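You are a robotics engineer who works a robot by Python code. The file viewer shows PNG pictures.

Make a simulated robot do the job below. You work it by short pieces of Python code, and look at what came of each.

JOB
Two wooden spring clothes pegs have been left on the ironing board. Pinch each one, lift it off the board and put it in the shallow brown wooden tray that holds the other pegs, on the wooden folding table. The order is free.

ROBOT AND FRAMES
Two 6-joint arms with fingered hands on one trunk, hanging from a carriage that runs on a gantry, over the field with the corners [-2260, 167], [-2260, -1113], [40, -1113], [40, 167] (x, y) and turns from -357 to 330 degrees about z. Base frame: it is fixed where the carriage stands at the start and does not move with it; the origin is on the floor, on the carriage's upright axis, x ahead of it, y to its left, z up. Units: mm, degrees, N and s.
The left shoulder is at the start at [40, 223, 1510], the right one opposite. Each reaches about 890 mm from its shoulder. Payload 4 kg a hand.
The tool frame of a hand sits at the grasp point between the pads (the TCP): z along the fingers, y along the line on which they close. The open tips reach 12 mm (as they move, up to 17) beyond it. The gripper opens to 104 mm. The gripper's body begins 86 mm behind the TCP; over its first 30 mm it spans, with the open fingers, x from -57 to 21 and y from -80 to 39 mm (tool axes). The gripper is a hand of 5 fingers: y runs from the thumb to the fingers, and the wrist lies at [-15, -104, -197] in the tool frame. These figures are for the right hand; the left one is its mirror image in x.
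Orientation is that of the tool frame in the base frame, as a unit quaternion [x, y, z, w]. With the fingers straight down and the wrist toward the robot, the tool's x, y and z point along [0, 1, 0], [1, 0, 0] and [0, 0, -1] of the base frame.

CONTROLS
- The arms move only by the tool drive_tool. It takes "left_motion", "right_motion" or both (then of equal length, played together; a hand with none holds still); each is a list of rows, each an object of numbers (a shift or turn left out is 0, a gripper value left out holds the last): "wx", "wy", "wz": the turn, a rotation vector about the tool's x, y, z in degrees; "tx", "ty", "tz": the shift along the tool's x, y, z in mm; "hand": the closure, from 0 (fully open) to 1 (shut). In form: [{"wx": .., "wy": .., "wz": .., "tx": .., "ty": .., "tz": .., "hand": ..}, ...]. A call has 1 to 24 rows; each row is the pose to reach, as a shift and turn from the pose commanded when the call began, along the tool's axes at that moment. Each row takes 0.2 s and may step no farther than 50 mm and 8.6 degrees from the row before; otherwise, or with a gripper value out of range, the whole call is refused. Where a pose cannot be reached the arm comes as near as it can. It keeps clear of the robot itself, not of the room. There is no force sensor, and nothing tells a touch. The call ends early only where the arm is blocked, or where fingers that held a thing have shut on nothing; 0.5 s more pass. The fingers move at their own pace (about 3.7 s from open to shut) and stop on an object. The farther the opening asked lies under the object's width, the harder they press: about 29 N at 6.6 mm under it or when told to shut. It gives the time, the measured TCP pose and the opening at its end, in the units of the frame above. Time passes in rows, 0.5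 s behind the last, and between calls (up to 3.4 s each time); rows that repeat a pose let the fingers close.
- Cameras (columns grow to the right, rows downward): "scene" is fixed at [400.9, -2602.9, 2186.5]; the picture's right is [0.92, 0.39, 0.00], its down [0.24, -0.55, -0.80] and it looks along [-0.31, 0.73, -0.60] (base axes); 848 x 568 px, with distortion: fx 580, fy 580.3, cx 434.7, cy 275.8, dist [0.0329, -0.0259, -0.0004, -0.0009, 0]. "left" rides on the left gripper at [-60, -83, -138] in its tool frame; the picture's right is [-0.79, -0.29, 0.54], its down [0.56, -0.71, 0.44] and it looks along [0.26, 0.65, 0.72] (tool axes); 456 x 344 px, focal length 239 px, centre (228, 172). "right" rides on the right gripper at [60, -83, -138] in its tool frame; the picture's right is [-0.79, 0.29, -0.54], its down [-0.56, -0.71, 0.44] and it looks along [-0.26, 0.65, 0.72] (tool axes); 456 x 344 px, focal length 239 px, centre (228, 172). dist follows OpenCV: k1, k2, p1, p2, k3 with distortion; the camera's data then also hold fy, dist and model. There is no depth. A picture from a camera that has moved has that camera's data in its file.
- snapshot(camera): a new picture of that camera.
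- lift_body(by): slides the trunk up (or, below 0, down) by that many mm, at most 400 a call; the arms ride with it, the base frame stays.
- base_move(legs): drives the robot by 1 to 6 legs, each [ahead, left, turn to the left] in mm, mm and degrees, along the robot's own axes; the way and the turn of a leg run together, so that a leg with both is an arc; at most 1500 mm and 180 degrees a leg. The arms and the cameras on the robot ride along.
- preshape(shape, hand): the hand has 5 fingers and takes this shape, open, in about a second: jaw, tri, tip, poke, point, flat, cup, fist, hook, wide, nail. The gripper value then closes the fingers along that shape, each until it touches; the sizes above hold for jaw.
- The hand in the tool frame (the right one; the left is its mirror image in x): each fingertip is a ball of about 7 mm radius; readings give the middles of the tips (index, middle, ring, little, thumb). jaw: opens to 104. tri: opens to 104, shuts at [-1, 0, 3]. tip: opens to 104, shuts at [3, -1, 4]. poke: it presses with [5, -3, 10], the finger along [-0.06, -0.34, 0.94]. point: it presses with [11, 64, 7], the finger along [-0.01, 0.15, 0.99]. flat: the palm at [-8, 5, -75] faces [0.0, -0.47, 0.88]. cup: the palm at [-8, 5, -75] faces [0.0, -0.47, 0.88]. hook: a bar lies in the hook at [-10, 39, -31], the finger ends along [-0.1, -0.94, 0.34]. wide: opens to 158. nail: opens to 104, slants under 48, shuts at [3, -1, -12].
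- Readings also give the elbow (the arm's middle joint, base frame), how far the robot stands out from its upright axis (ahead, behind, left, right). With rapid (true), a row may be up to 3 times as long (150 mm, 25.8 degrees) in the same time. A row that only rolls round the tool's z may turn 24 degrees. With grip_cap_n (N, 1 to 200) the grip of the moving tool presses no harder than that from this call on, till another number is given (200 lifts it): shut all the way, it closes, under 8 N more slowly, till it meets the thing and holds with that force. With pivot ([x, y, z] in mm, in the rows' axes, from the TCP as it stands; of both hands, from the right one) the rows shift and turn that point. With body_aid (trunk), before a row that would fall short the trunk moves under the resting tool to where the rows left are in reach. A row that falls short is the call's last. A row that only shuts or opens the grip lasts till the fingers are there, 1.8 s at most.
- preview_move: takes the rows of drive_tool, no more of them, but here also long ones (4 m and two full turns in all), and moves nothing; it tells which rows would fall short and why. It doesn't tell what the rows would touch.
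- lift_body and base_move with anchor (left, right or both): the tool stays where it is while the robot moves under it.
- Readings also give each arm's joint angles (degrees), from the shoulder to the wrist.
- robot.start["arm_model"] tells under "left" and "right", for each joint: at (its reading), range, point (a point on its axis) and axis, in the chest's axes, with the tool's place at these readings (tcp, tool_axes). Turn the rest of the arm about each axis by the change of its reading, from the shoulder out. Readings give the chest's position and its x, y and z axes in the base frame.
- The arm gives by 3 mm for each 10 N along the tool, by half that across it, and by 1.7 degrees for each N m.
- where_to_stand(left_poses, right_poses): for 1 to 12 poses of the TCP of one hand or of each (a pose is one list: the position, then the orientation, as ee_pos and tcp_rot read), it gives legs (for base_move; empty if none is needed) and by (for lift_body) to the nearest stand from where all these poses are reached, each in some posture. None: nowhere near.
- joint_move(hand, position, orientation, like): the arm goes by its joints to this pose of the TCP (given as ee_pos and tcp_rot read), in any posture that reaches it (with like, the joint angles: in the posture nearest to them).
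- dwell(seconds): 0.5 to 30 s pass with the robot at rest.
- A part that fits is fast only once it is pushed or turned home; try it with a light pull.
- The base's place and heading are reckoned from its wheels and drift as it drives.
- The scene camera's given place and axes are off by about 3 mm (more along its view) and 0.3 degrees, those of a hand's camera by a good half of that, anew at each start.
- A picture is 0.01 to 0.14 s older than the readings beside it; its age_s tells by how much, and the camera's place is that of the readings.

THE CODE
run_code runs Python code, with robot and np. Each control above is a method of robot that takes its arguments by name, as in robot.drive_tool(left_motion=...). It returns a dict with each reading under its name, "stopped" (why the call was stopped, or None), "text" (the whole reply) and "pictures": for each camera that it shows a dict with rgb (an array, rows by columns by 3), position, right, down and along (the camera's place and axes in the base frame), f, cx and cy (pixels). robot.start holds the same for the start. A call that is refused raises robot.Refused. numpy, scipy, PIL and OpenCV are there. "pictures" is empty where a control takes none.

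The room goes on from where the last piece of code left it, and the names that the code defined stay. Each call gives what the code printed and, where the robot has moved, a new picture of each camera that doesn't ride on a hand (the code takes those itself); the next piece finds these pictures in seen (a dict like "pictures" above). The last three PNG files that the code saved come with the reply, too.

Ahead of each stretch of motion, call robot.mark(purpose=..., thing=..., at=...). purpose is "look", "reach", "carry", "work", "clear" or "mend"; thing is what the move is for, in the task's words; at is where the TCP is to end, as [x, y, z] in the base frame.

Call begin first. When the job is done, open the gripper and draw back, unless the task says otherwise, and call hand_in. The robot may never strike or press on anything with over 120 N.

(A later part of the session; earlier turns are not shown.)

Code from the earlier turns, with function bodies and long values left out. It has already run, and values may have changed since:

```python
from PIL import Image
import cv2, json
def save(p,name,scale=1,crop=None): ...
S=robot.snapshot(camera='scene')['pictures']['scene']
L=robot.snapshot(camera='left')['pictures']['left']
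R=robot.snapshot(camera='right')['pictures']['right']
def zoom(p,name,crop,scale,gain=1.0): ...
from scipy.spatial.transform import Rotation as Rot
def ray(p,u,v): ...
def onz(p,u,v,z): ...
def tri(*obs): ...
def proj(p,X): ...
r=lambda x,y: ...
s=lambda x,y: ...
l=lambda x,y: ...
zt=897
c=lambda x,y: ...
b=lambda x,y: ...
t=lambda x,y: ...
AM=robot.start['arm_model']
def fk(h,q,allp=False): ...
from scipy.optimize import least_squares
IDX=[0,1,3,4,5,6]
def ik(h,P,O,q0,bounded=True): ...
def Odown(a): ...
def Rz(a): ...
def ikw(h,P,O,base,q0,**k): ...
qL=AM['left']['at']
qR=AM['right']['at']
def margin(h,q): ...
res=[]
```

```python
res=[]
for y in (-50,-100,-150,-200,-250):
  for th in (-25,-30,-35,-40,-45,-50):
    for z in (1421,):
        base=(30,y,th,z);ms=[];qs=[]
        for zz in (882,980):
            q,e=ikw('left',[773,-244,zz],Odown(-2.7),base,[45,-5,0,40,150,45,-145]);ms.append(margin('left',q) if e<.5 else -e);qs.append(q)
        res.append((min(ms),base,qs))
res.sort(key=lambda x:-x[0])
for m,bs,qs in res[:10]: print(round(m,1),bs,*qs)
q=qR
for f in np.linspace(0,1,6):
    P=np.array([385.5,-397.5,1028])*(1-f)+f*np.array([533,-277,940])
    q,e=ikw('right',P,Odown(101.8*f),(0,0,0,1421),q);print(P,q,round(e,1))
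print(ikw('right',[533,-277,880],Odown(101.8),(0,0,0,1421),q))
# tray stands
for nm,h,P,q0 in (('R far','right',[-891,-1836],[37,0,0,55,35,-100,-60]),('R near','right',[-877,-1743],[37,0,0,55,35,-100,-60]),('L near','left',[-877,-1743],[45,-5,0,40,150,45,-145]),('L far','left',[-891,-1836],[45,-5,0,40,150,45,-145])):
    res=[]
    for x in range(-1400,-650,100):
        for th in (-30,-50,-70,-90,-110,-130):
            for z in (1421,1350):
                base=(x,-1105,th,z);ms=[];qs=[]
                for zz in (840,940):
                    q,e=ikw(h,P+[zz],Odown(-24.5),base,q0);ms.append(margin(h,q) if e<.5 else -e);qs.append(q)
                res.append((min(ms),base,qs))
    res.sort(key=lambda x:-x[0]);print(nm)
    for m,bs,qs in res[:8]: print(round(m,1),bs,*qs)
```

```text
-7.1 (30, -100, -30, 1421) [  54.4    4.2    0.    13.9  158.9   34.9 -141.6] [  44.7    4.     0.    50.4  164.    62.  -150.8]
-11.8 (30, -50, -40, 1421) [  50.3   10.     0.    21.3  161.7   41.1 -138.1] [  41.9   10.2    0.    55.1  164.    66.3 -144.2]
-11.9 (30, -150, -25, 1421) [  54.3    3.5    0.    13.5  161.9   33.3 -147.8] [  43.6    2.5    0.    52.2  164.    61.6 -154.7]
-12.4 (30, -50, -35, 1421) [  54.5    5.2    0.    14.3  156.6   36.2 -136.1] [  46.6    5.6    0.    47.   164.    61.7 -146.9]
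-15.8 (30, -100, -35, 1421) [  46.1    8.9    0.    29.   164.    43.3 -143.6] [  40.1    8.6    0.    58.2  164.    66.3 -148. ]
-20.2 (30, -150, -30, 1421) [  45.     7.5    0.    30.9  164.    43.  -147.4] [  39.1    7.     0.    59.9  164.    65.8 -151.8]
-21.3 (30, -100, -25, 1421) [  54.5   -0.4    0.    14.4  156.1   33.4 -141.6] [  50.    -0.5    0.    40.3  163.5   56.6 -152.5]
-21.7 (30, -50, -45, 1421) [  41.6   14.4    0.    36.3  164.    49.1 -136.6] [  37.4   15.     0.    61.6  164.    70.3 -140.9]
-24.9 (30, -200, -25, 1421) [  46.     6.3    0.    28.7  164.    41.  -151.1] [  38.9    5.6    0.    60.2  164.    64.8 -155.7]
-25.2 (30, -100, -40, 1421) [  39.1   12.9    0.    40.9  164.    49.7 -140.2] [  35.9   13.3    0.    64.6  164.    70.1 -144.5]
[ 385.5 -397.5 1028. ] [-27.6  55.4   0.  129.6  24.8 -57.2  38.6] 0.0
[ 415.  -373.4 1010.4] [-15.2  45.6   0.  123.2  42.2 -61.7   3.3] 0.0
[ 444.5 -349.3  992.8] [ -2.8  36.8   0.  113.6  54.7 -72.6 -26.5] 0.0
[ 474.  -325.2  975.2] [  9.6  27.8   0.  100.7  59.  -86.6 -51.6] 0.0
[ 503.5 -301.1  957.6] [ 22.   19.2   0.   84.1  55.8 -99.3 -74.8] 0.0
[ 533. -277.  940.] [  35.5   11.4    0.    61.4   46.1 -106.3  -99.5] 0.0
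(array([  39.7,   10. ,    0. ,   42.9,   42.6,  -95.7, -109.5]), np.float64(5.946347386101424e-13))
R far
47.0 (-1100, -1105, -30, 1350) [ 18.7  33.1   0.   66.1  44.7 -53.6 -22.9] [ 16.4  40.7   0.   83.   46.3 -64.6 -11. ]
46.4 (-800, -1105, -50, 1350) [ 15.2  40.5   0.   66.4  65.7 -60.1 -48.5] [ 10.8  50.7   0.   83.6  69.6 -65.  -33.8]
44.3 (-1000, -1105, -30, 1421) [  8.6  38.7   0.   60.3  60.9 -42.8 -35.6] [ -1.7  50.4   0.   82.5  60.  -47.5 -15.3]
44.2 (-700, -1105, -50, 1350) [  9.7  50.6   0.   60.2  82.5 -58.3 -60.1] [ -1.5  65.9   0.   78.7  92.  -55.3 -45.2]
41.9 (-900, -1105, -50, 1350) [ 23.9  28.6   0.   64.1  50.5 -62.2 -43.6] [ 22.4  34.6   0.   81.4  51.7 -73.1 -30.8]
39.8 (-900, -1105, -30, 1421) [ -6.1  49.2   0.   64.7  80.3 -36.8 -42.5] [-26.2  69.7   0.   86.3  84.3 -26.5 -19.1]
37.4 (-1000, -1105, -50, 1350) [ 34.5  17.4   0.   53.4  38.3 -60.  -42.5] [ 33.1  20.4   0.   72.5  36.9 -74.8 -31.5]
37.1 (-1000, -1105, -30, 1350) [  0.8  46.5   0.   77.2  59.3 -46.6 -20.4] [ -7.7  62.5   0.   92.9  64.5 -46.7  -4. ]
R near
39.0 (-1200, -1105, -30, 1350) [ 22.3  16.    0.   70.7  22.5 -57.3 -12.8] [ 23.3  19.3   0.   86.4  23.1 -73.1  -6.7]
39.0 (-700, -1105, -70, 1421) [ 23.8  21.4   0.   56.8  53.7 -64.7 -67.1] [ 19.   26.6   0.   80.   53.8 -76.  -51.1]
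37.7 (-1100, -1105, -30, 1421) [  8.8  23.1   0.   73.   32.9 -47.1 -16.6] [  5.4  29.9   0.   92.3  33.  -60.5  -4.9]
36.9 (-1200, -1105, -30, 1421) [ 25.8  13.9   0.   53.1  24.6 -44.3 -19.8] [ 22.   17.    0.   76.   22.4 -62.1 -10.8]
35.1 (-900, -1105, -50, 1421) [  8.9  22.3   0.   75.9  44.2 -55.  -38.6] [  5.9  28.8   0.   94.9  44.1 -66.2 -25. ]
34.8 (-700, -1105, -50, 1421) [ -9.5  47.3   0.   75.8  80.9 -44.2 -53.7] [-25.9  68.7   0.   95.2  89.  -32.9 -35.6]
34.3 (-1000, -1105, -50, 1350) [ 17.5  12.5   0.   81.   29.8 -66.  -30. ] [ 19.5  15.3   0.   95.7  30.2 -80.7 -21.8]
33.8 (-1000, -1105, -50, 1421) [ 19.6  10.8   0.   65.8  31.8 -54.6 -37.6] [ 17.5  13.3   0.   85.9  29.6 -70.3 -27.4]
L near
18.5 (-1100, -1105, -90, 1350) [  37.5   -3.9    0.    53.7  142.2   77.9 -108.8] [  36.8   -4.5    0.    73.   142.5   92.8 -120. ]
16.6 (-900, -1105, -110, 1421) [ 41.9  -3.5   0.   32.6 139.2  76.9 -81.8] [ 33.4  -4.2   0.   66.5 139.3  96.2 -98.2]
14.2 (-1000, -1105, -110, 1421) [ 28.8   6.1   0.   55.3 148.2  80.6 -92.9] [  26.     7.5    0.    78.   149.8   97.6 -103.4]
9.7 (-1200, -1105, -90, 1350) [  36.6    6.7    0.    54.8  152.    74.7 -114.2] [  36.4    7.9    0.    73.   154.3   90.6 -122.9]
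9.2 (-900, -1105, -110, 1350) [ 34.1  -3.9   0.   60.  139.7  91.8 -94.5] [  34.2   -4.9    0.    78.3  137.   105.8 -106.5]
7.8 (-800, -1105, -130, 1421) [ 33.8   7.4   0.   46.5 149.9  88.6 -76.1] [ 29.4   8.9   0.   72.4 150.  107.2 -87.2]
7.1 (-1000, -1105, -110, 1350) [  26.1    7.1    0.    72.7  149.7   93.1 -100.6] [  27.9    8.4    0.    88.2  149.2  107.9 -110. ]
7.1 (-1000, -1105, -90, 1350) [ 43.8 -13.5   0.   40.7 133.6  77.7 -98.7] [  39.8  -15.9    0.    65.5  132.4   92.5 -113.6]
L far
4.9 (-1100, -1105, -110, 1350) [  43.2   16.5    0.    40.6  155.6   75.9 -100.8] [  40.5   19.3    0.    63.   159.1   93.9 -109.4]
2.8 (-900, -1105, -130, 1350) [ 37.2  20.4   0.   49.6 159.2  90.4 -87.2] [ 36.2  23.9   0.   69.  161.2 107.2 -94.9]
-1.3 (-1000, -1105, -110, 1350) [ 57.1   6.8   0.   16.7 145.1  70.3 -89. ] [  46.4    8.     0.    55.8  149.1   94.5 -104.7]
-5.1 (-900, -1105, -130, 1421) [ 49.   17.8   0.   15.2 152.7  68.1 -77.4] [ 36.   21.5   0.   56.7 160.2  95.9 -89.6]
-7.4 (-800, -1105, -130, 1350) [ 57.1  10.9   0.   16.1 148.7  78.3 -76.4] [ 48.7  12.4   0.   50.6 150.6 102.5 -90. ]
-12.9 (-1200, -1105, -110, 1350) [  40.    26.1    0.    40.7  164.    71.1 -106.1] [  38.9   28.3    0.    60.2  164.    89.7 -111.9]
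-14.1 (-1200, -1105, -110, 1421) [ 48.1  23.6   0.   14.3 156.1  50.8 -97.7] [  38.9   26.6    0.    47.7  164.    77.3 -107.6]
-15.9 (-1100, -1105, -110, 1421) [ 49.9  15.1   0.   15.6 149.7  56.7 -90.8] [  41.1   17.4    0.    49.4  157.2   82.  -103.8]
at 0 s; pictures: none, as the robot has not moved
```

```python
print('iron handle front',tri((L,184,315),c(600,500)))
ST=robot.start
def show(o,hs=('left','right')):
    global ST; ST={**ST,**o}
    print('stopped',o.get('stopped'),'base',ST['robot x, y, heading'],'chest',ST['chest position'])
    for h in hs: print(h,ST[h+'_ee_pos'],ST[h+'_tcp_rot'],'open',ST[h+'_opening'],'q',ST[h+'_joint angles'],'\n  tips',ST[h+'_fingertips'])
robot.mark(purpose='reach',thing='near wooden clothes peg on the ironing board',at=[533,-277,890])
show(robot.lift_body(by=-100))
o=robot.preshape(shape='nail',hand='right');show(o);print(o['text'])
```

```text
iron handle front (array([638.6, 153.1, 965.8]), array([8.9, 8.9]))
stopped None base [-0.7, 0.1, -0.1] chest [0.1, -0.8, 1409.2]
left [645.1, 26.4, 950.3] [0.701, 0.713, -0.003, 0.002] open 103.6 q [31.2, -13.8, 0.0, 65.9, 163.9, 61.0, -172.5] 
  tips [[-10.8, 58.1, 2.9], [9.7, 59.4, 4.0], [30.4, 59.0, 0.8], [55.3, 54.8, -18.0], [-0.2, -58.9, 1.9]]
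right [386.6, -395.8, 1018.3] [0.707, 0.708, 0.0, -0.001] open 103.7 q [-26.9, 54.6, 0.0, 129.6, 25.0, -58.1, 37.7] 
  tips [[10.6, 57.6, 2.9], [-9.6, 59.0, 3.3], [-30.4, 59.2, -0.2], [-54.6, 54.5, -18.0], [-0.4, -58.9, 2.0]]
stopped None base [-0.7, 0.1, -0.1] chest [-0.0, -0.9, 1409.2]
left [645.9, 28.4, 948.6] [0.701, 0.713, -0.003, 0.002] open 103.6 q [31.2, -13.8, 0.0, 65.8, 163.9, 60.9, -172.5] 
  tips [[-10.8, 58.1, 2.9], [9.7, 59.4, 4.0], [30.4, 59.0, 0.8], [55.3, 54.8, -18.0], [-0.2, -58.9, 1.9]]
right [386.4, -395.9, 1018.0] [0.707, 0.708, 0.0, -0.001] open 99.3 q [-26.9, 54.5, 0.0, 129.6, 25.0, -58.1, 37.7] 
  tips [[10.8, 56.9, 3.2], [-10.8, -3.1, -43.1], [-26.0, -8.5, -50.5], [-42.7, -10.9, -55.7], [-0.4, -58.9, 2.0]]
clock: 2.7
left_ee_pos: [645.9, 28.4, 948.6]
left_tcp_rot: [0.701, 0.713, -0.003, 0.002]
left_opening: 103.6
left_shape: jaw
left_fingertips: [[-10.8, 58.1, 2.9], [9.7, 59.4, 4.0], [30.4, 59.0, 0.8], [55.3, 54.8, -18.0], [-0.2, -58.9, 1.9]]
left_joint angles: [31.2, -13.8, 0.0, 65.8, 163.9, 60.9, -172.5]
left_elbow: [237.7, 142.0, 1140.2]
right_ee_pos: [386.4, -395.9, 1018.0]
right_tcp_rot: [0.707, 0.708, 0.0, -0.001]
right_opening: 99.3
right_shape: nail
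right_fingertips: [[10.8, 56.9, 3.2], [-10.8, -3.1, -43.1], [-26.0, -8.5, -50.5], [-42.7, -10.9, -55.7], [-0.4, -58.9, 2.0]]
right_joint angles: [-26.9, 54.5, 0.0, 129.6, 25.0, -58.1, 37.7]
right_elbow: [-24.0, -502.4, 1216.9]
trunk travel left (down, up): [-583.0, 217.0]
robot x, y, heading: [-0.7, 0.1, -0.1]
stands out: [722.0, 99.0, 290.0, 585.0]
chest position: [-0.0, -0.9, 1409.2]
chest axes: [[1.0, 0.0, 0.0], [0.0, 1.0, 0.0], [0.0, 0.0, 1.0]]
at 3 s; pictures: scene
```

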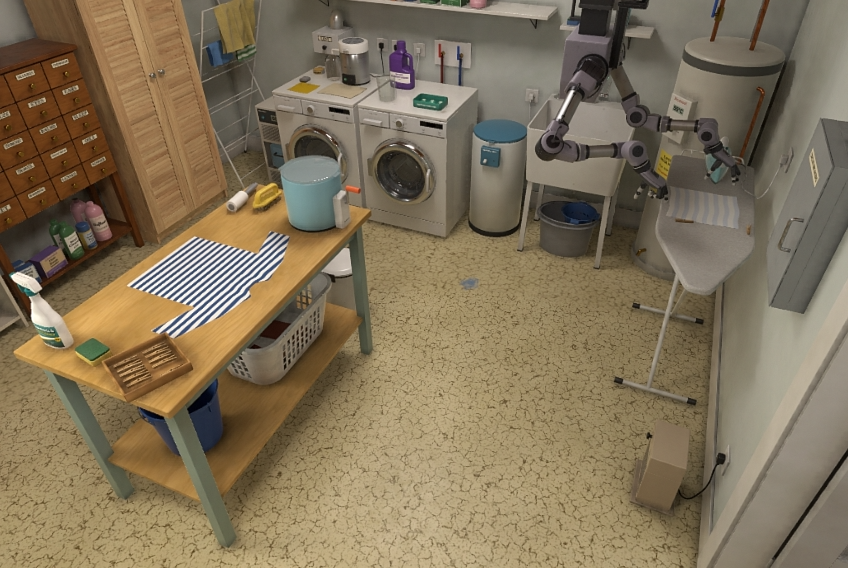

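```python
def snap(cn): return robot.snapshot(camera=cn)['pictures'][cn]
R1=snap('right');L1=snap('left')
def zat(p,X,name,half=40,scale=10,gain=1.5,marks=()):
    u,v=proj(p,X)[0];x0=int(round(u))-half;y0=int(round(v))-half
    a=np.clip(p['rgb'].astype(float)*gain,0,255).astype(np.uint8)
    im=np.array(Image.fromarray(a).crop((x0,y0,x0+2*half,y0+2*half)).resize((2*half*scale,2*half*scale),Image.BICUBIC))
    for M in marks:
        uu,vv=proj(p,M)[0];cv2.drawMarker(im,(int((uu-x0)*scale),int((vv-y0)*scale)),(255,0,0),cv2.MARKER_CROSS,12,1)
    Image.fromarray(im).save(name);print(name,x0,y0,scale)
    return lambda x,y:(p,x0+x/scale,y0+y/scale)
save(R1,'r.png',2)
r1a=zat(R1,[533,-277,897],'a.png',marks=[[533,-276.7,897]])
r1b=zat(R1,[773,-244,897],'b.png',marks=[[773,-244.5,897]])
```

```text
a.png 97 70 10
b.png 148 -6 10
at 3 s; pictures: r.png, a.png, b.png
```

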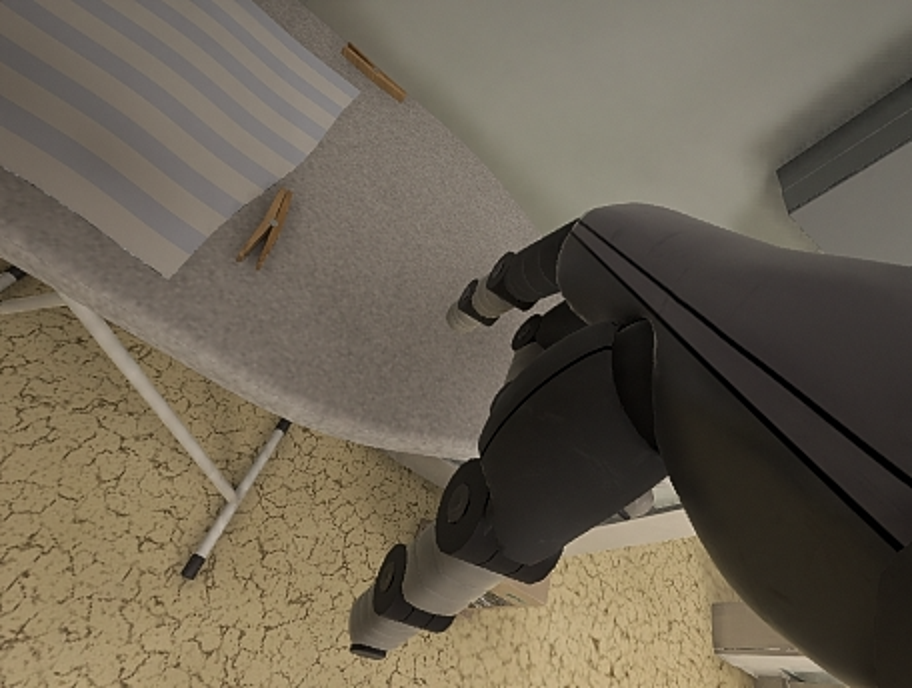

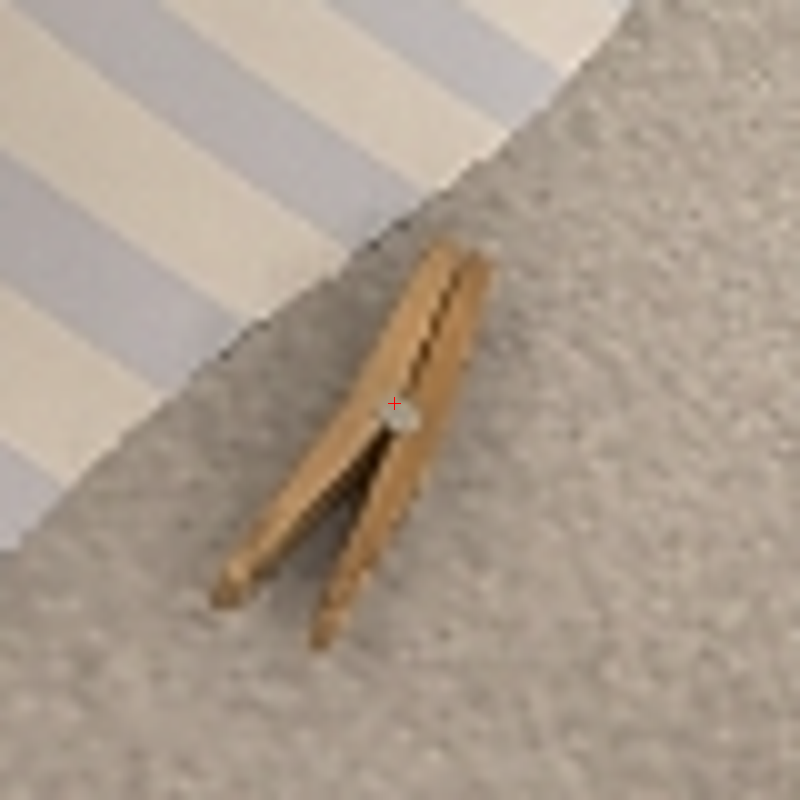

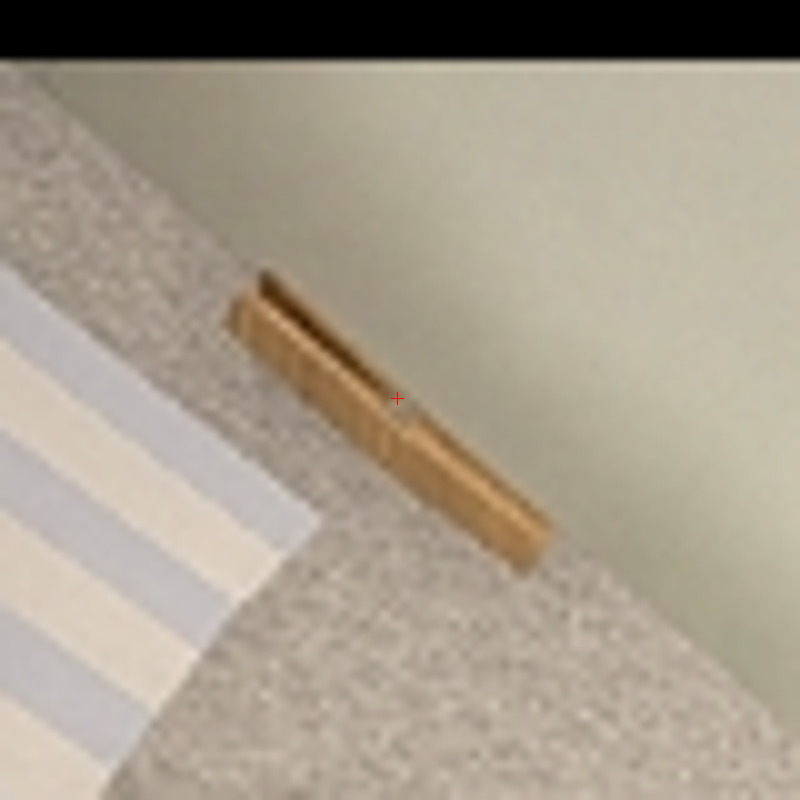

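```python
print(tri(r(247,828),r1a(398,416)),tri(r(636,213),r1b(402,413),l(673,342)))
def pose(h): return np.array(ST[h+'_ee_pos'],float),Rot.from_quat(ST[h+'_tcp_rot']).as_matrix()
def rows_from(h,poses,hands=None,ref=None):
    P0,O0=ref if ref is not None else pose(h);out=[]
    for i,(P,O) in enumerate(poses):
        tt=O0.T@(np.array(P)-P0);w=np.degrees(Rot.from_matrix(O0.T@O).as_rotvec())
        d=dict(zip(('tx','ty','tz','wx','wy','wz'),[round(float(v),2) for v in (*tt,*w)]))
        if hands is not None and hands[i] is not None: d['hand']=float(hands[i])
        out.append(d)
    return out
def ease(n,k=0.6):
    u=np.arange(1,n+1)/n;return (1-k)*u+k*(3*u**2-2*u**3)
def path(h,P1,O1,n,ctrl=None,k=0.6):
    P0,O0=pose(h);P1=np.array(P1,float);w=Rot.from_matrix(O0.T@O1).as_rotvec();out=[]
    pts=[P0]+[np.array(c_,float) for c_ in (ctrl or [])]+[P1]
    for f in ease(n,k):
        q=pts
        while len(q)>1: q=[a*(1-f)+b_*f for a,b_ in zip(q,q[1:])]
        out.append((q[0],O0@Rot.from_rotvec(w*f).as_matrix()))
    return out
OA=Odown(101.8)
PA=np.array([534,-277,935.])-OA@np.array([3.5,-1,0])
ps=path('right',PA,OA,16,ctrl=[[520,-290,1000]])
rw=rows_from('right',ps,[0.76]*16)
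print(robot.preview_move(right_motion=rw)['text'])
```

```text
(array([ 537.7, -276. ,  889.9]), array([0.5, 0.5])) (array([ 774.9, -245.3,  895.1]), array([1.3, 1.2, 0.9]))
every row is in reach
right fingertips at the last pose, as now bent (base frame): [[515.0, -222.0, 932.0], [548.0, -277.0, 978.0], [565.0, -278.0, 986.0], [581.0, -277.0, 991.0], [550.0, -334.0, 933.0]]
at 3 s; pictures: scene
```

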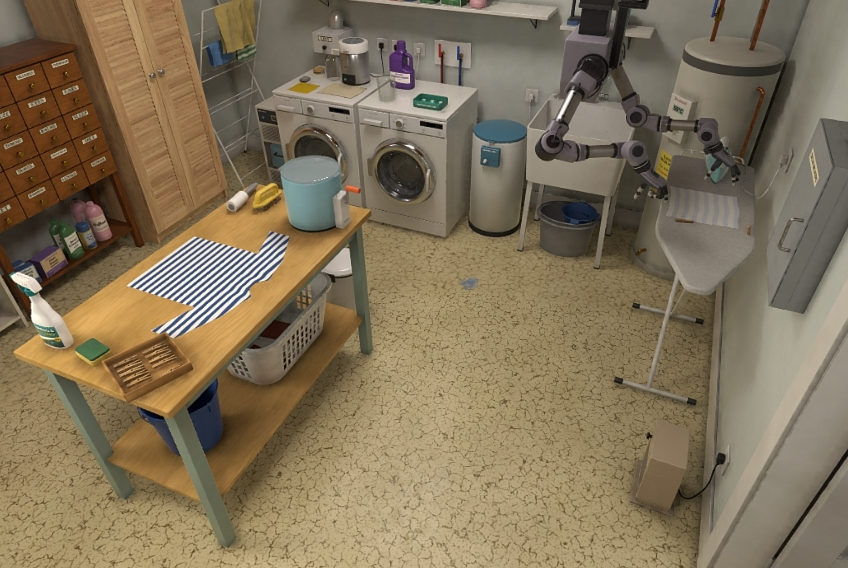

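```python
PA=np.array([535,-276.5,930.])-OA@np.array([3.5,-1,0])
ps=path('right',PA,OA,16,ctrl=[[520,-290,1000]])
rw=rows_from('right',ps,[0.76]*16)
o=robot.drive_tool(right_motion=rw);show(o)
R2=snap('right');save(R2,'r.png',2)
r2a=zat(R2,[535,-276.5,895],'a.png',half=60,scale=8,marks=[[535,-276.5,895]])
```

```text
stopped None base [-0.7, 0.1, -0.1] chest [-0.0, -1.0, 1409.2]
left [646.3, 26.4, 949.4] [0.701, 0.713, -0.003, 0.002] open 103.6 q [31.2, -13.8, 0.0, 65.8, 163.8, 60.9, -172.5] 
  tips [[-10.8, 58.1, 2.9], [9.7, 59.4, 4.0], [30.4, 59.0, 0.8], [55.3, 54.8, -18.0], [-0.2, -58.9, 1.9]]
right [538.9, -276.5, 930.2] [-0.103, 0.995, 0.001, 0.001] open 25.6 q [36.9, 11.1, 0.0, 59.4, 45.7, -105.7, -100.1] 
  tips [[7.5, 19.7, -12.3], [-10.3, -3.9, -46.8], [-26.1, -6.5, -54.9], [-42.3, -10.2, -62.4], [0.9, -21.4, -12.5]]
a.png 135 171 8
at 6 s; pictures: scene, r.png, a.png
```

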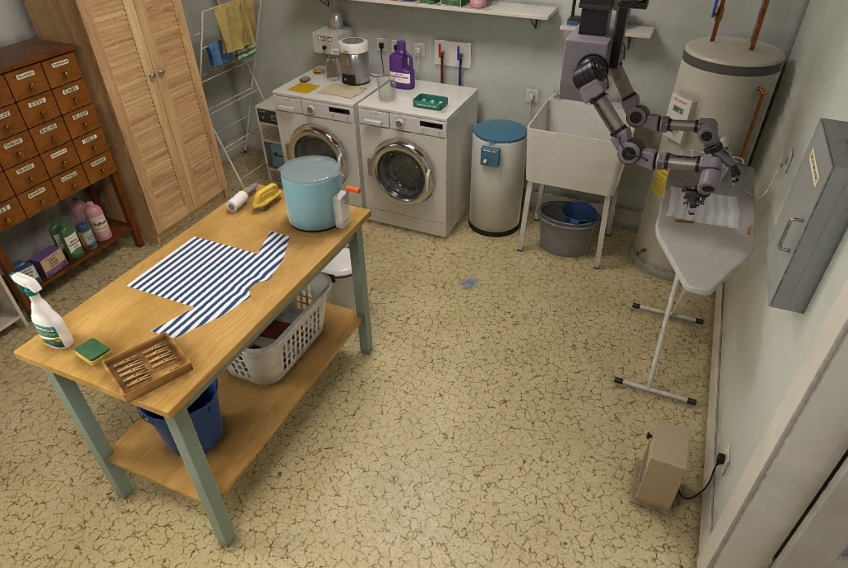

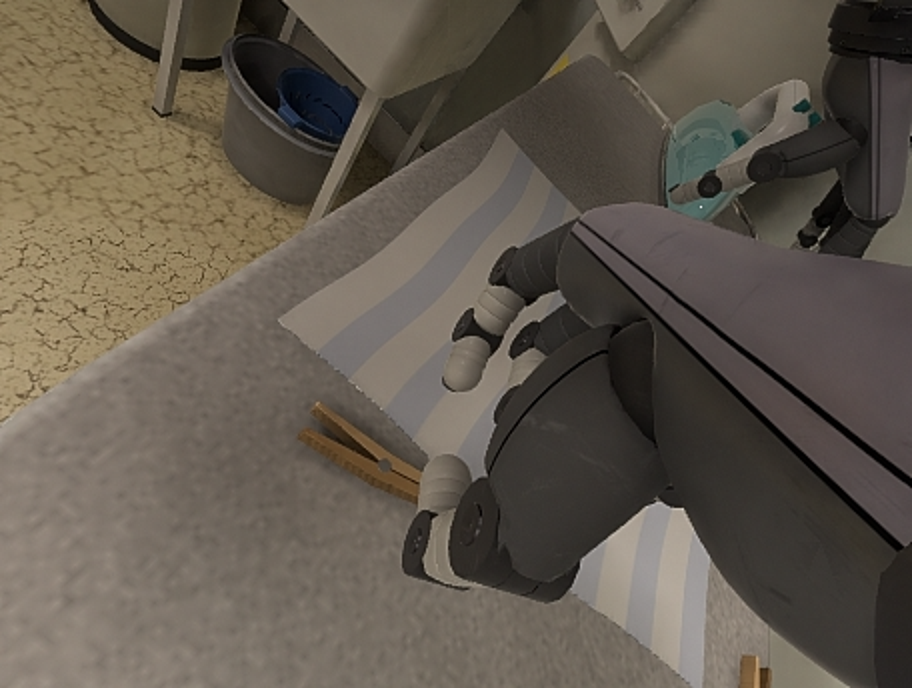

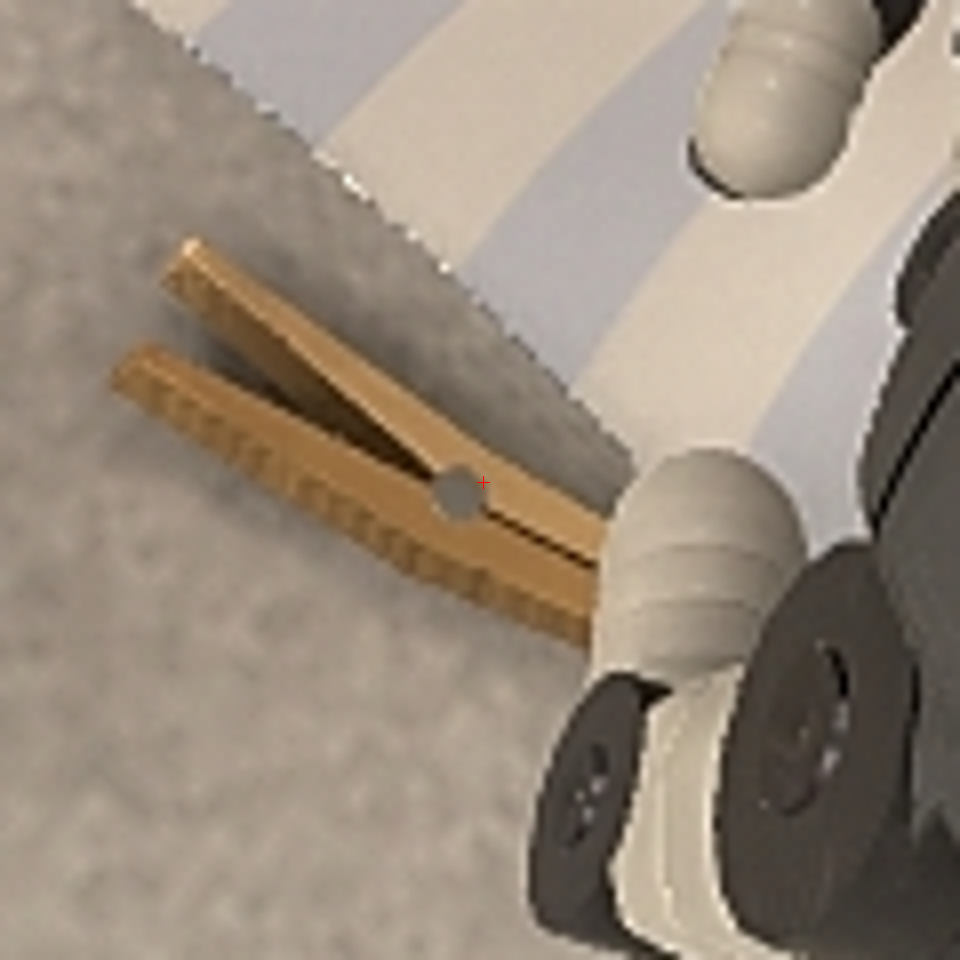

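```python
print('spring',tri(r(247,828),r1a(398,416),r2a(461,492)),tri(r1a(398,416),r2a(461,492)),tri(r(247,828),r2a(461,492)))
print('t1 top',tri(r1a(228,585),r2a(190,243)),'bot',tri(r1a(222,608),r2a(165,277)))
print('t2 top',tri(r1a(326,628),r2a(142,347)),'bot',tri(r1a(318,650),r2a(113,378)))
print('cloth corner',tri((R,77,175),(R1,85,139),(R2,139,160.5)))
P,O=pose('right')
tips=np.array(ST['right_fingertips'])
for i in (0,4):
    X=P+O@tips[i];print(X,(proj(R2,X)[0]-[135,171])*8)
for z in (894,):
    print([onz(*r2a(*q),z) for q in [(461,492),(190,243),(142,347),(595,566),(490,455),(432,542)]])
    print('cloth',[onz(*r2a(*q),z-8) for q in [(350,185),(445,270),(570,395),(630,460)]])
# feature triangulation on the board
def feats(p1,p2,z,region):
    xs=np.arange(region[0],region[1],0.5);ys=np.arange(region[2],region[3],0.5)
    X,Y=np.meshgrid(xs,ys);W=np.stack([X.ravel(),Y.ravel(),np.full(X.size,z)],1);out=[]
    for p in (p1,p2):
        uv=proj(p,W)-0.5
        out.append(cv2.remap(p['rgb'],uv[:,0].reshape(X.shape).astype(np.float32),uv[:,1].reshape(X.shape).astype(np.float32),cv2.INTER_CUBIC))
    return out
a,b_=feats(R1,R2,894,(440,600,-320,-200))
im=np.vstack([a[::-1],b_[::-1]]);Image.fromarray(np.clip(im*1.6,0,255).astype(np.uint8)).resize((im.shape[1]*2,im.shape[0]*2),Image.BICUBIC).save('a.png')
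```

```text
spring (array([ 534.7, -277. ,  893.2]), array([1.1, 0.2, 1. ])) (array([ 534.2, -277.7,  893.6]), array([0.5, 0.5])) (array([ 534.8, -276.8,  892.7]), array([1., 1.]))
t1 top (array([ 497.2, -276.5,  891.1]), array([0., 0.])) bot (array([ 498. , -277.1,  884.6]), array([0.7, 0.7]))
t2 top (array([ 500.7, -288. ,  890.6]), array([0.3, 0.3])) bot (array([ 501.1, -288.8,  884.5]), array([0.5, 0.5]))
cloth corner (array([ 461.6, -255.8,  884.7]), array([1.7, 0.5, 1.4]))
[ 527.5 -258.8  942.5] [767.9 139.2]
[ 542.4 -297.7  942.7] [686.4 591.5]
[array([ 533.9, -278.4,  894. ]), array([ 497.2, -278.1,  894. ]), array([ 500.8, -289.3,  894. ]), array([ 549.8, -274.5,  894. ]), array([ 534.1, -273.2,  894. ]), array([ 534.5, -284.4,  894. ])]
cloth [array([ 505.3, -255.9,  886. ]), array([ 519.3, -255.7,  886. ]), array([ 539.1, -256.6,  886. ]), array([ 549. , -257.5,  886. ])]
at 6 s; pictures: a.png
```

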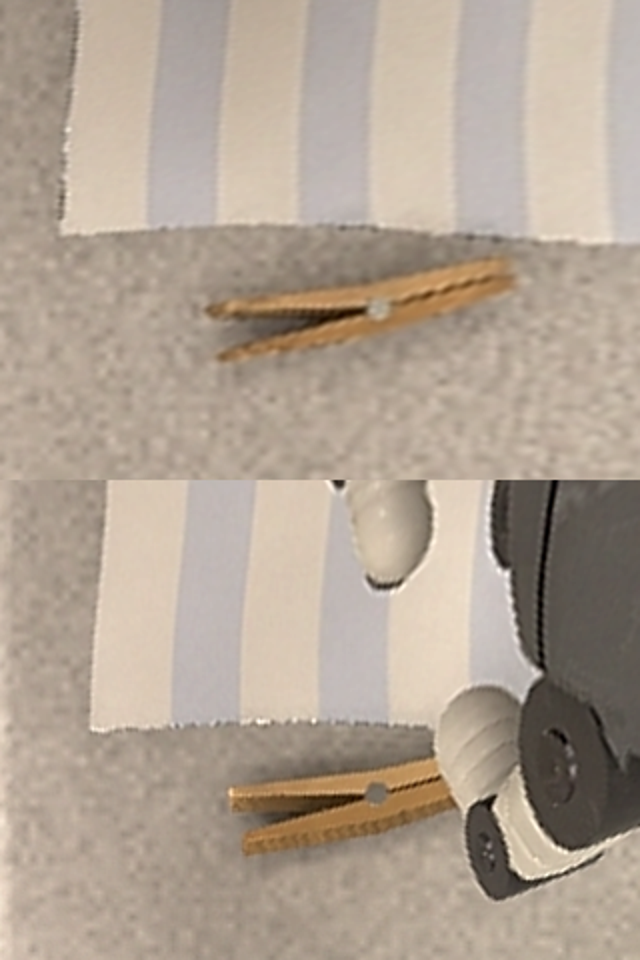

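```python
OA=Odown(93)
mid=np.array([534.8,-278.7,879.0])
PA=mid-OA@np.array([4,-0.9,0])
ps=path('right',PA,OA,8,ctrl=[PA+[0,0,25],PA+[0,0,10]])
# finish the small turn in the upper part of the descent
P0,O0=pose('right');w=Rot.from_matrix(O0.T@OA).as_rotvec()
ps=[(p,O0@Rot.from_rotvec(w*min(1,(i+1)/4)).as_matrix()) for i,(p,_) in enumerate(ps)]
print([p for p,_ in ps])
robot.mark(purpose='reach',thing='near wooden clothes peg on the ironing board',at=[round(float(v)) for v in PA])
o=robot.drive_tool(right_motion=rows_from('right',ps,[0.805]*8));show(o,['right'])
R3=snap('right');save(R3,'r.png',2)
r3a=zat(R3,[534.3,-277.7,893],'a.png',half=60,scale=8,marks=[[534.3,-277.7,893]])
```

```text
[array([ 538.9, -276.7,  924.4]), array([ 538.8, -277. ,  916.2]), array([ 538.8, -277.3,  907.1]), array([ 538.8, -277.5,  898.5]), array([ 538.8, -277.5,  891.2]), array([ 538.7, -277.6,  885.4]), array([ 538.7, -277.6,  881.4]), array([ 538.7, -277.6,  879. ])]
stopped None base [-0.7, 0.1, -0.1] chest [-0.0, -0.9, 1409.2]
right [538.7, -275.6, 879.5] [-0.027, 1.0, -0.001, -0.002] open 18.5 q [35.8, 11.0, 0.0, 51.7, 45.2, -94.5, -99.1] 
  tips [[7.1, 15.9, -11.6], [-10.3, -3.9, -46.8], [-26.1, -6.5, -54.9], [-42.3, -10.2, -62.4], [0.9, -17.3, -12.5]]
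a.png 169 152 8
at 8 s; pictures: scene, r.png, a.png
```

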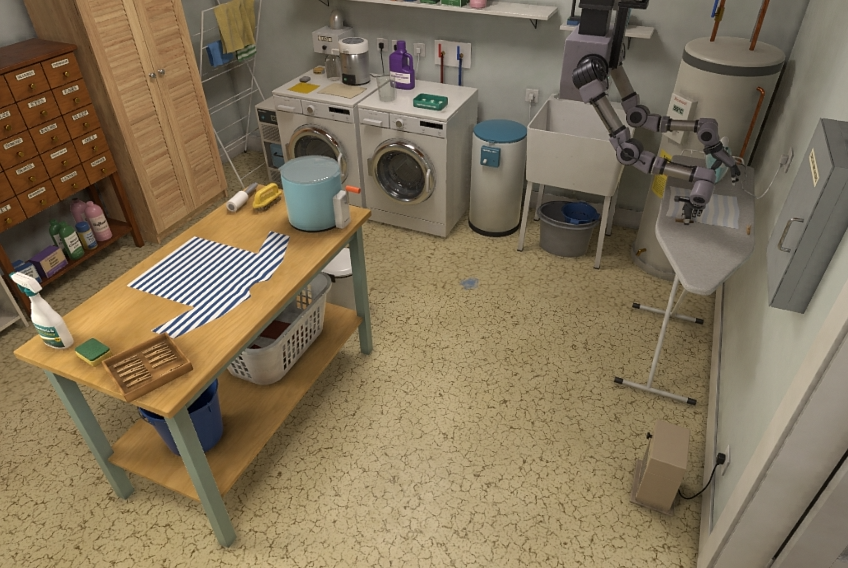

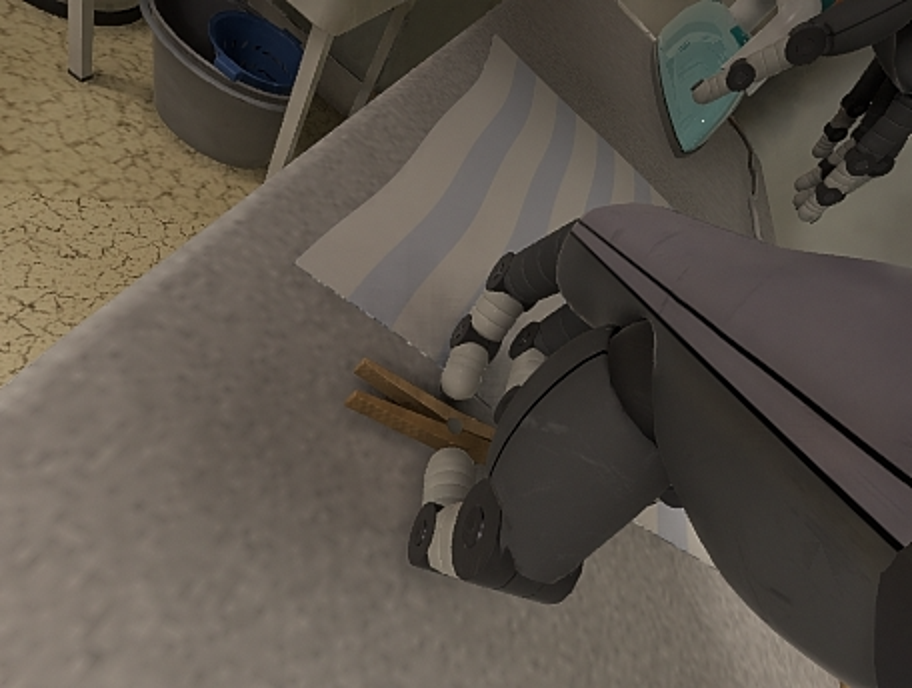

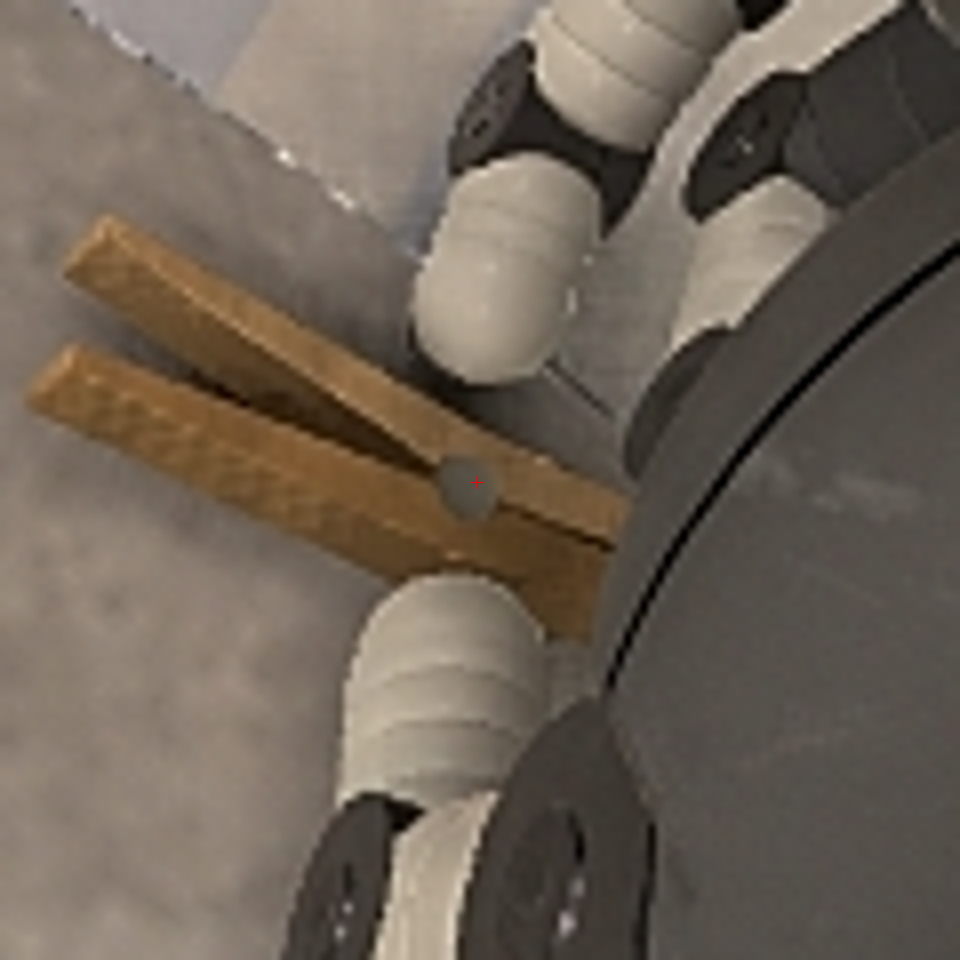

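```python
print('spring',tri(r1a(398,416),r2a(461,492),r3a(468,487)),tri(r1a(398,416),r3a(468,487)),tri(r2a(461,492),r3a(468,487)))
print('t1 top',tri(r1a(228,585),r2a(190,240),r3a(103,216)),'bot',tri(r2a(163,277),r3a(63,268)))
print('t2 top',tri(r1a(326,628),r2a(142,345),r3a(70,344)),'bot',tri(r2a(110,380),r3a(26,400)))
print('cloth corner',tri((R1,85,139),(R2,139,160.5),(R3,147.5,131.5)))
for top,bot in ((r3a(100,218),r3a(63,268)),(r3a(68,347),r3a(26,400))):
    X=onz(*top,892.5);o_,d_=ray(*bot);s_=((X-o_)[:2]@d_[:2])/(d_[:2]@d_[:2]);print(X,o_+s_*d_)
P,O=pose('right');tips=np.array(ST['right_fingertips'])
for i in (0,4):
    X=P+O@tips[i];print(X,(proj(R3,X)[0]-[169,152])*8)
print('cam in tool',O.T@(R3['position']-P))
print('cloth',[onz(*r3a(*q),885) for q in [(285,155),(420,258),(550,370),(615,420)]])
for z in np.arange(878,892,2):
    out=[]
    for p1,p2 in ((R1,R2),(R1,R3),(R2,R3)):
        a,b_=feats(p1,p2,z,(450,500,-268,-200))
        g=[cv2.GaussianBlur(np.log(x.astype(np.float32)[...,0]+5),(0,0),2) for x in (a,b_)]
        g=[(x-x.mean())/x.std() for x in g]
        try:
            cc,Wm=cv2.findTransformECC(g[0],g[1],np.eye(2,3,dtype=np.float32),cv2.MOTION_TRANSLATION);out.append(Wm[:,2]*.5)
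        except Exception as e: out.append(None)
    print(z,out)
```

```text
spring (array([ 534.2, -277.8,  892.9]), array([0.9, 0.1, 0.7])) (array([ 534.4, -277.7,  892.8]), array([0.8, 0.8])) (array([ 534.8, -276.4,  890. ]), array([0.2, 0.2]))
t1 top (array([ 497.2, -276.5,  891.1]), array([0. , 0.3, 0.3])) bot (array([ 497.8, -276.8,  882. ]), array([0.2, 0.2]))
t2 top (array([ 500.5, -288. ,  891.1]), array([0.4, 0.2, 0.2])) bot (array([ 501. , -289. ,  882.8]), array([0.1, 0.1]))
cloth corner (array([ 461.5, -256.9,  884.4]), array([0.8, 0.6, 0.6]))
[ 497.1 -278.   892.5] [ 497.8 -278.1  883.9]
[ 500.4 -288.9  892.5] [ 501.1 -289.1  882.8]
[ 530.8 -260.1  891.1] [501.9 308.9]
[ 538.8 -292.9  892. ] [450.4 674.5]
cam in tool [  59.6  -84.  -136.2]
cloth [array([ 508.4, -255.9,  885. ]), array([ 523.9, -256.1,  885. ]), array([ 539.8, -257.4,  885. ]), array([ 547.7, -257.6,  885. ])]
878 [array([-6.1,  1.6], dtype=float32), array([-4.9,  1.9], dtype=float32), array([1.1, 0.3], dtype=float32)]
880 [array([-4.5,  1. ], dtype=float32), array([-3.5,  1. ], dtype=float32), array([ 1., -0.], dtype=float32)]
882 [array([-3. ,  0.5], dtype=float32), array([-2. ,  0.1], dtype=float32), array([ 1. , -0.4], dtype=float32)]
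884 [array([-1.4, -0.1], dtype=float32), array([-0.5, -0.9], dtype=float32), array([ 0.9, -0.7], dtype=float32)]
886 [array([ 0.1, -0.8], dtype=float32), array([ 0.9, -1.8], dtype=float32), array([ 0.8, -1.1], dtype=float32)]
888 [array([ 1.7, -1.4], dtype=float32), array([ 2.4, -2.7], dtype=float32), array([ 0.8, -1.4], dtype=float32)]
890 [array([ 3.3, -1.9], dtype=float32), array([ 3.9, -3.5], dtype=float32), array([ 0.7, -1.7], dtype=float32)]
at 8 s; pictures: none, as the robot has not moved
```

```python
o=robot.drive_tool(right_motion=[{'tz':3,'ty':-0.5},{'tz':3,'ty':-0.5,'hand':1}],grip_cap_n=5);show(o,['right']);print(o['text'][:300])
R4=snap('right')
r4a=zat(R4,[534.3,-277.7,893],'a.png',half=60,scale=8,marks=[[534.3,-277.7,893]])
```

```text
stopped None base [-0.7, 0.1, -0.1] chest [-0.0, -0.9, 1409.2]
right [538.4, -276.9, 876.2] [-0.027, 1.0, -0.001, -0.002] open 12.1 q [36.1, 10.9, 0.0, 50.6, 45.1, -93.9, -99.6] 
  tips [[7.0, 11.1, -12.7], [-10.7, -3.2, -50.7], [-25.3, -6.5, -59.3], [-42.3, -9.5, -65.5], [0.9, -13.4, -14.3]]
clock: 9.5
left_ee_pos: [646.3, 26.7, 949.4]
left_tcp_rot: [0.701, 0.713, -0.003, 0.002]
left_opening: 103.6
left_shape: jaw
left_fingertips: [[-10.8, 58.1, 2.9], [9.7, 59.4, 4.0], [30.4, 59.0, 0.8], [55.3, 54.8, -18.0], [-0.2, -58.9, 1.9]]
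left_joint angles: [31.2, -13.8, 0.0, 65.8, 163.9, 60.9, -1
a.png 169 151 8
at 9 s; pictures: scene, a.png
```

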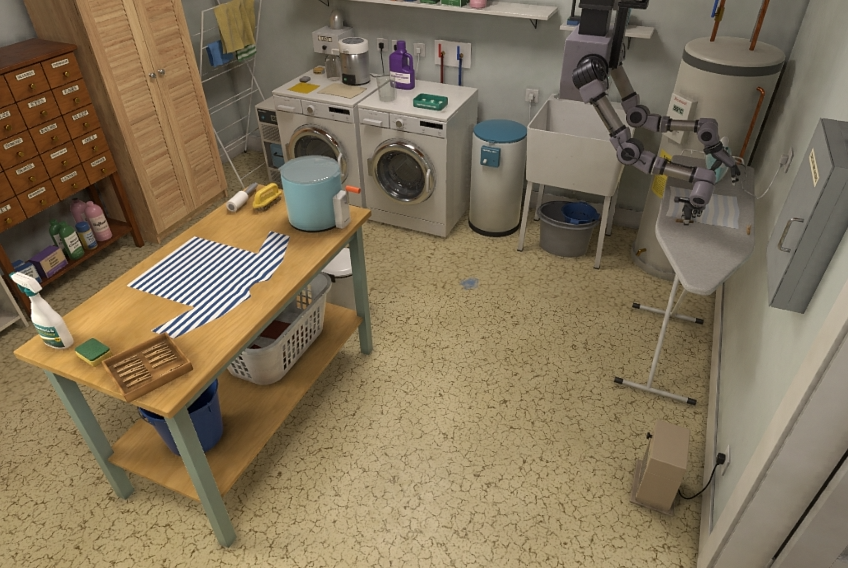

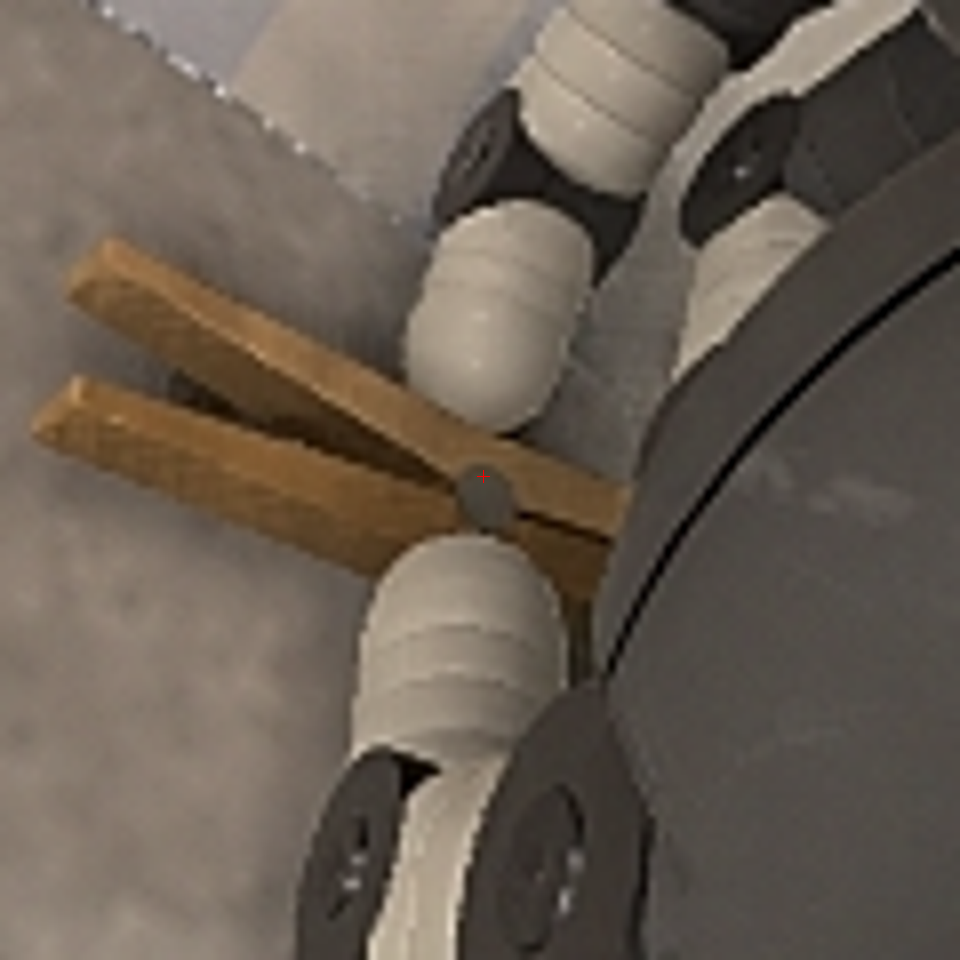

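```python
def bez(pts,f):
    q=[np.array(p,float) for p in pts]
    while len(q)>1: q=[a*(1-f)+b_*f for a,b_ in zip(q,q[1:])]
    return q[0]
def slerp(O0,O1,f): return O0@Rot.from_rotvec(Rot.from_matrix(O0.T@O1).as_rotvec()*f).as_matrix()
P0,O0=pose('right')
ps=[(P0+[0,0,8*i],O0) for i in range(1,5)]
PC=np.array([470,-390,990.]);OC=Odown(20)
ps+=[(bez([P0+[0,0,32],P0+[0,0,100],PC],f),slerp(O0,OC,f)) for f in ease(12)]
rw=rows_from('right',ps)
pv=robot.preview_move(right_motion=rw)['text'];print(pv)
if pv.startswith('every row'):
    robot.mark(purpose='carry',thing='near wooden clothes peg',at=PC.tolist())
    o=robot.drive_tool(right_motion=rw);show(o)
    R5=snap('right');save(R5,'r.png',2)
    zoom(R5,'a.png',(169,151,289,271),8,1.5)
```

```text
every row is in reach
right fingertips at the last pose, as now bent (base frame): [[477.0, -380.0, 1001.0], [469.0, -401.0, 1040.0], [471.0, -417.0, 1048.0], [474.0, -433.0, 1054.0], [456.0, -394.0, 1003.0]]
stopped None base [-0.7, 0.1, -0.1] chest [0.1, -0.9, 1409.2]
left [646.5, 26.9, 949.5] [0.701, 0.713, -0.003, 0.002] open 103.6 q [31.2, -13.8, 0.0, 65.8, 163.9, 60.9, -172.5] 
  tips [[-10.8, 58.1, 2.9], [9.7, 59.4, 4.0], [30.4, 59.0, 0.8], [55.3, 54.8, -18.0], [-0.2, -58.9, 1.9]]
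right [469.3, -390.0, 989.7] [0.573, 0.819, 0.001, 0.002] open 12.0 q [-2.3, 37.2, 0.0, 111.5, 43.0, -67.8, -7.2] 
  tips [[7.0, 11.1, -12.7], [-10.5, -3.3, -56.4], [-26.9, -4.7, -65.3], [-43.7, -8.1, -69.4], [0.9, -13.4, -14.3]]
at 13 s; pictures: scene, r.png, a.png
```

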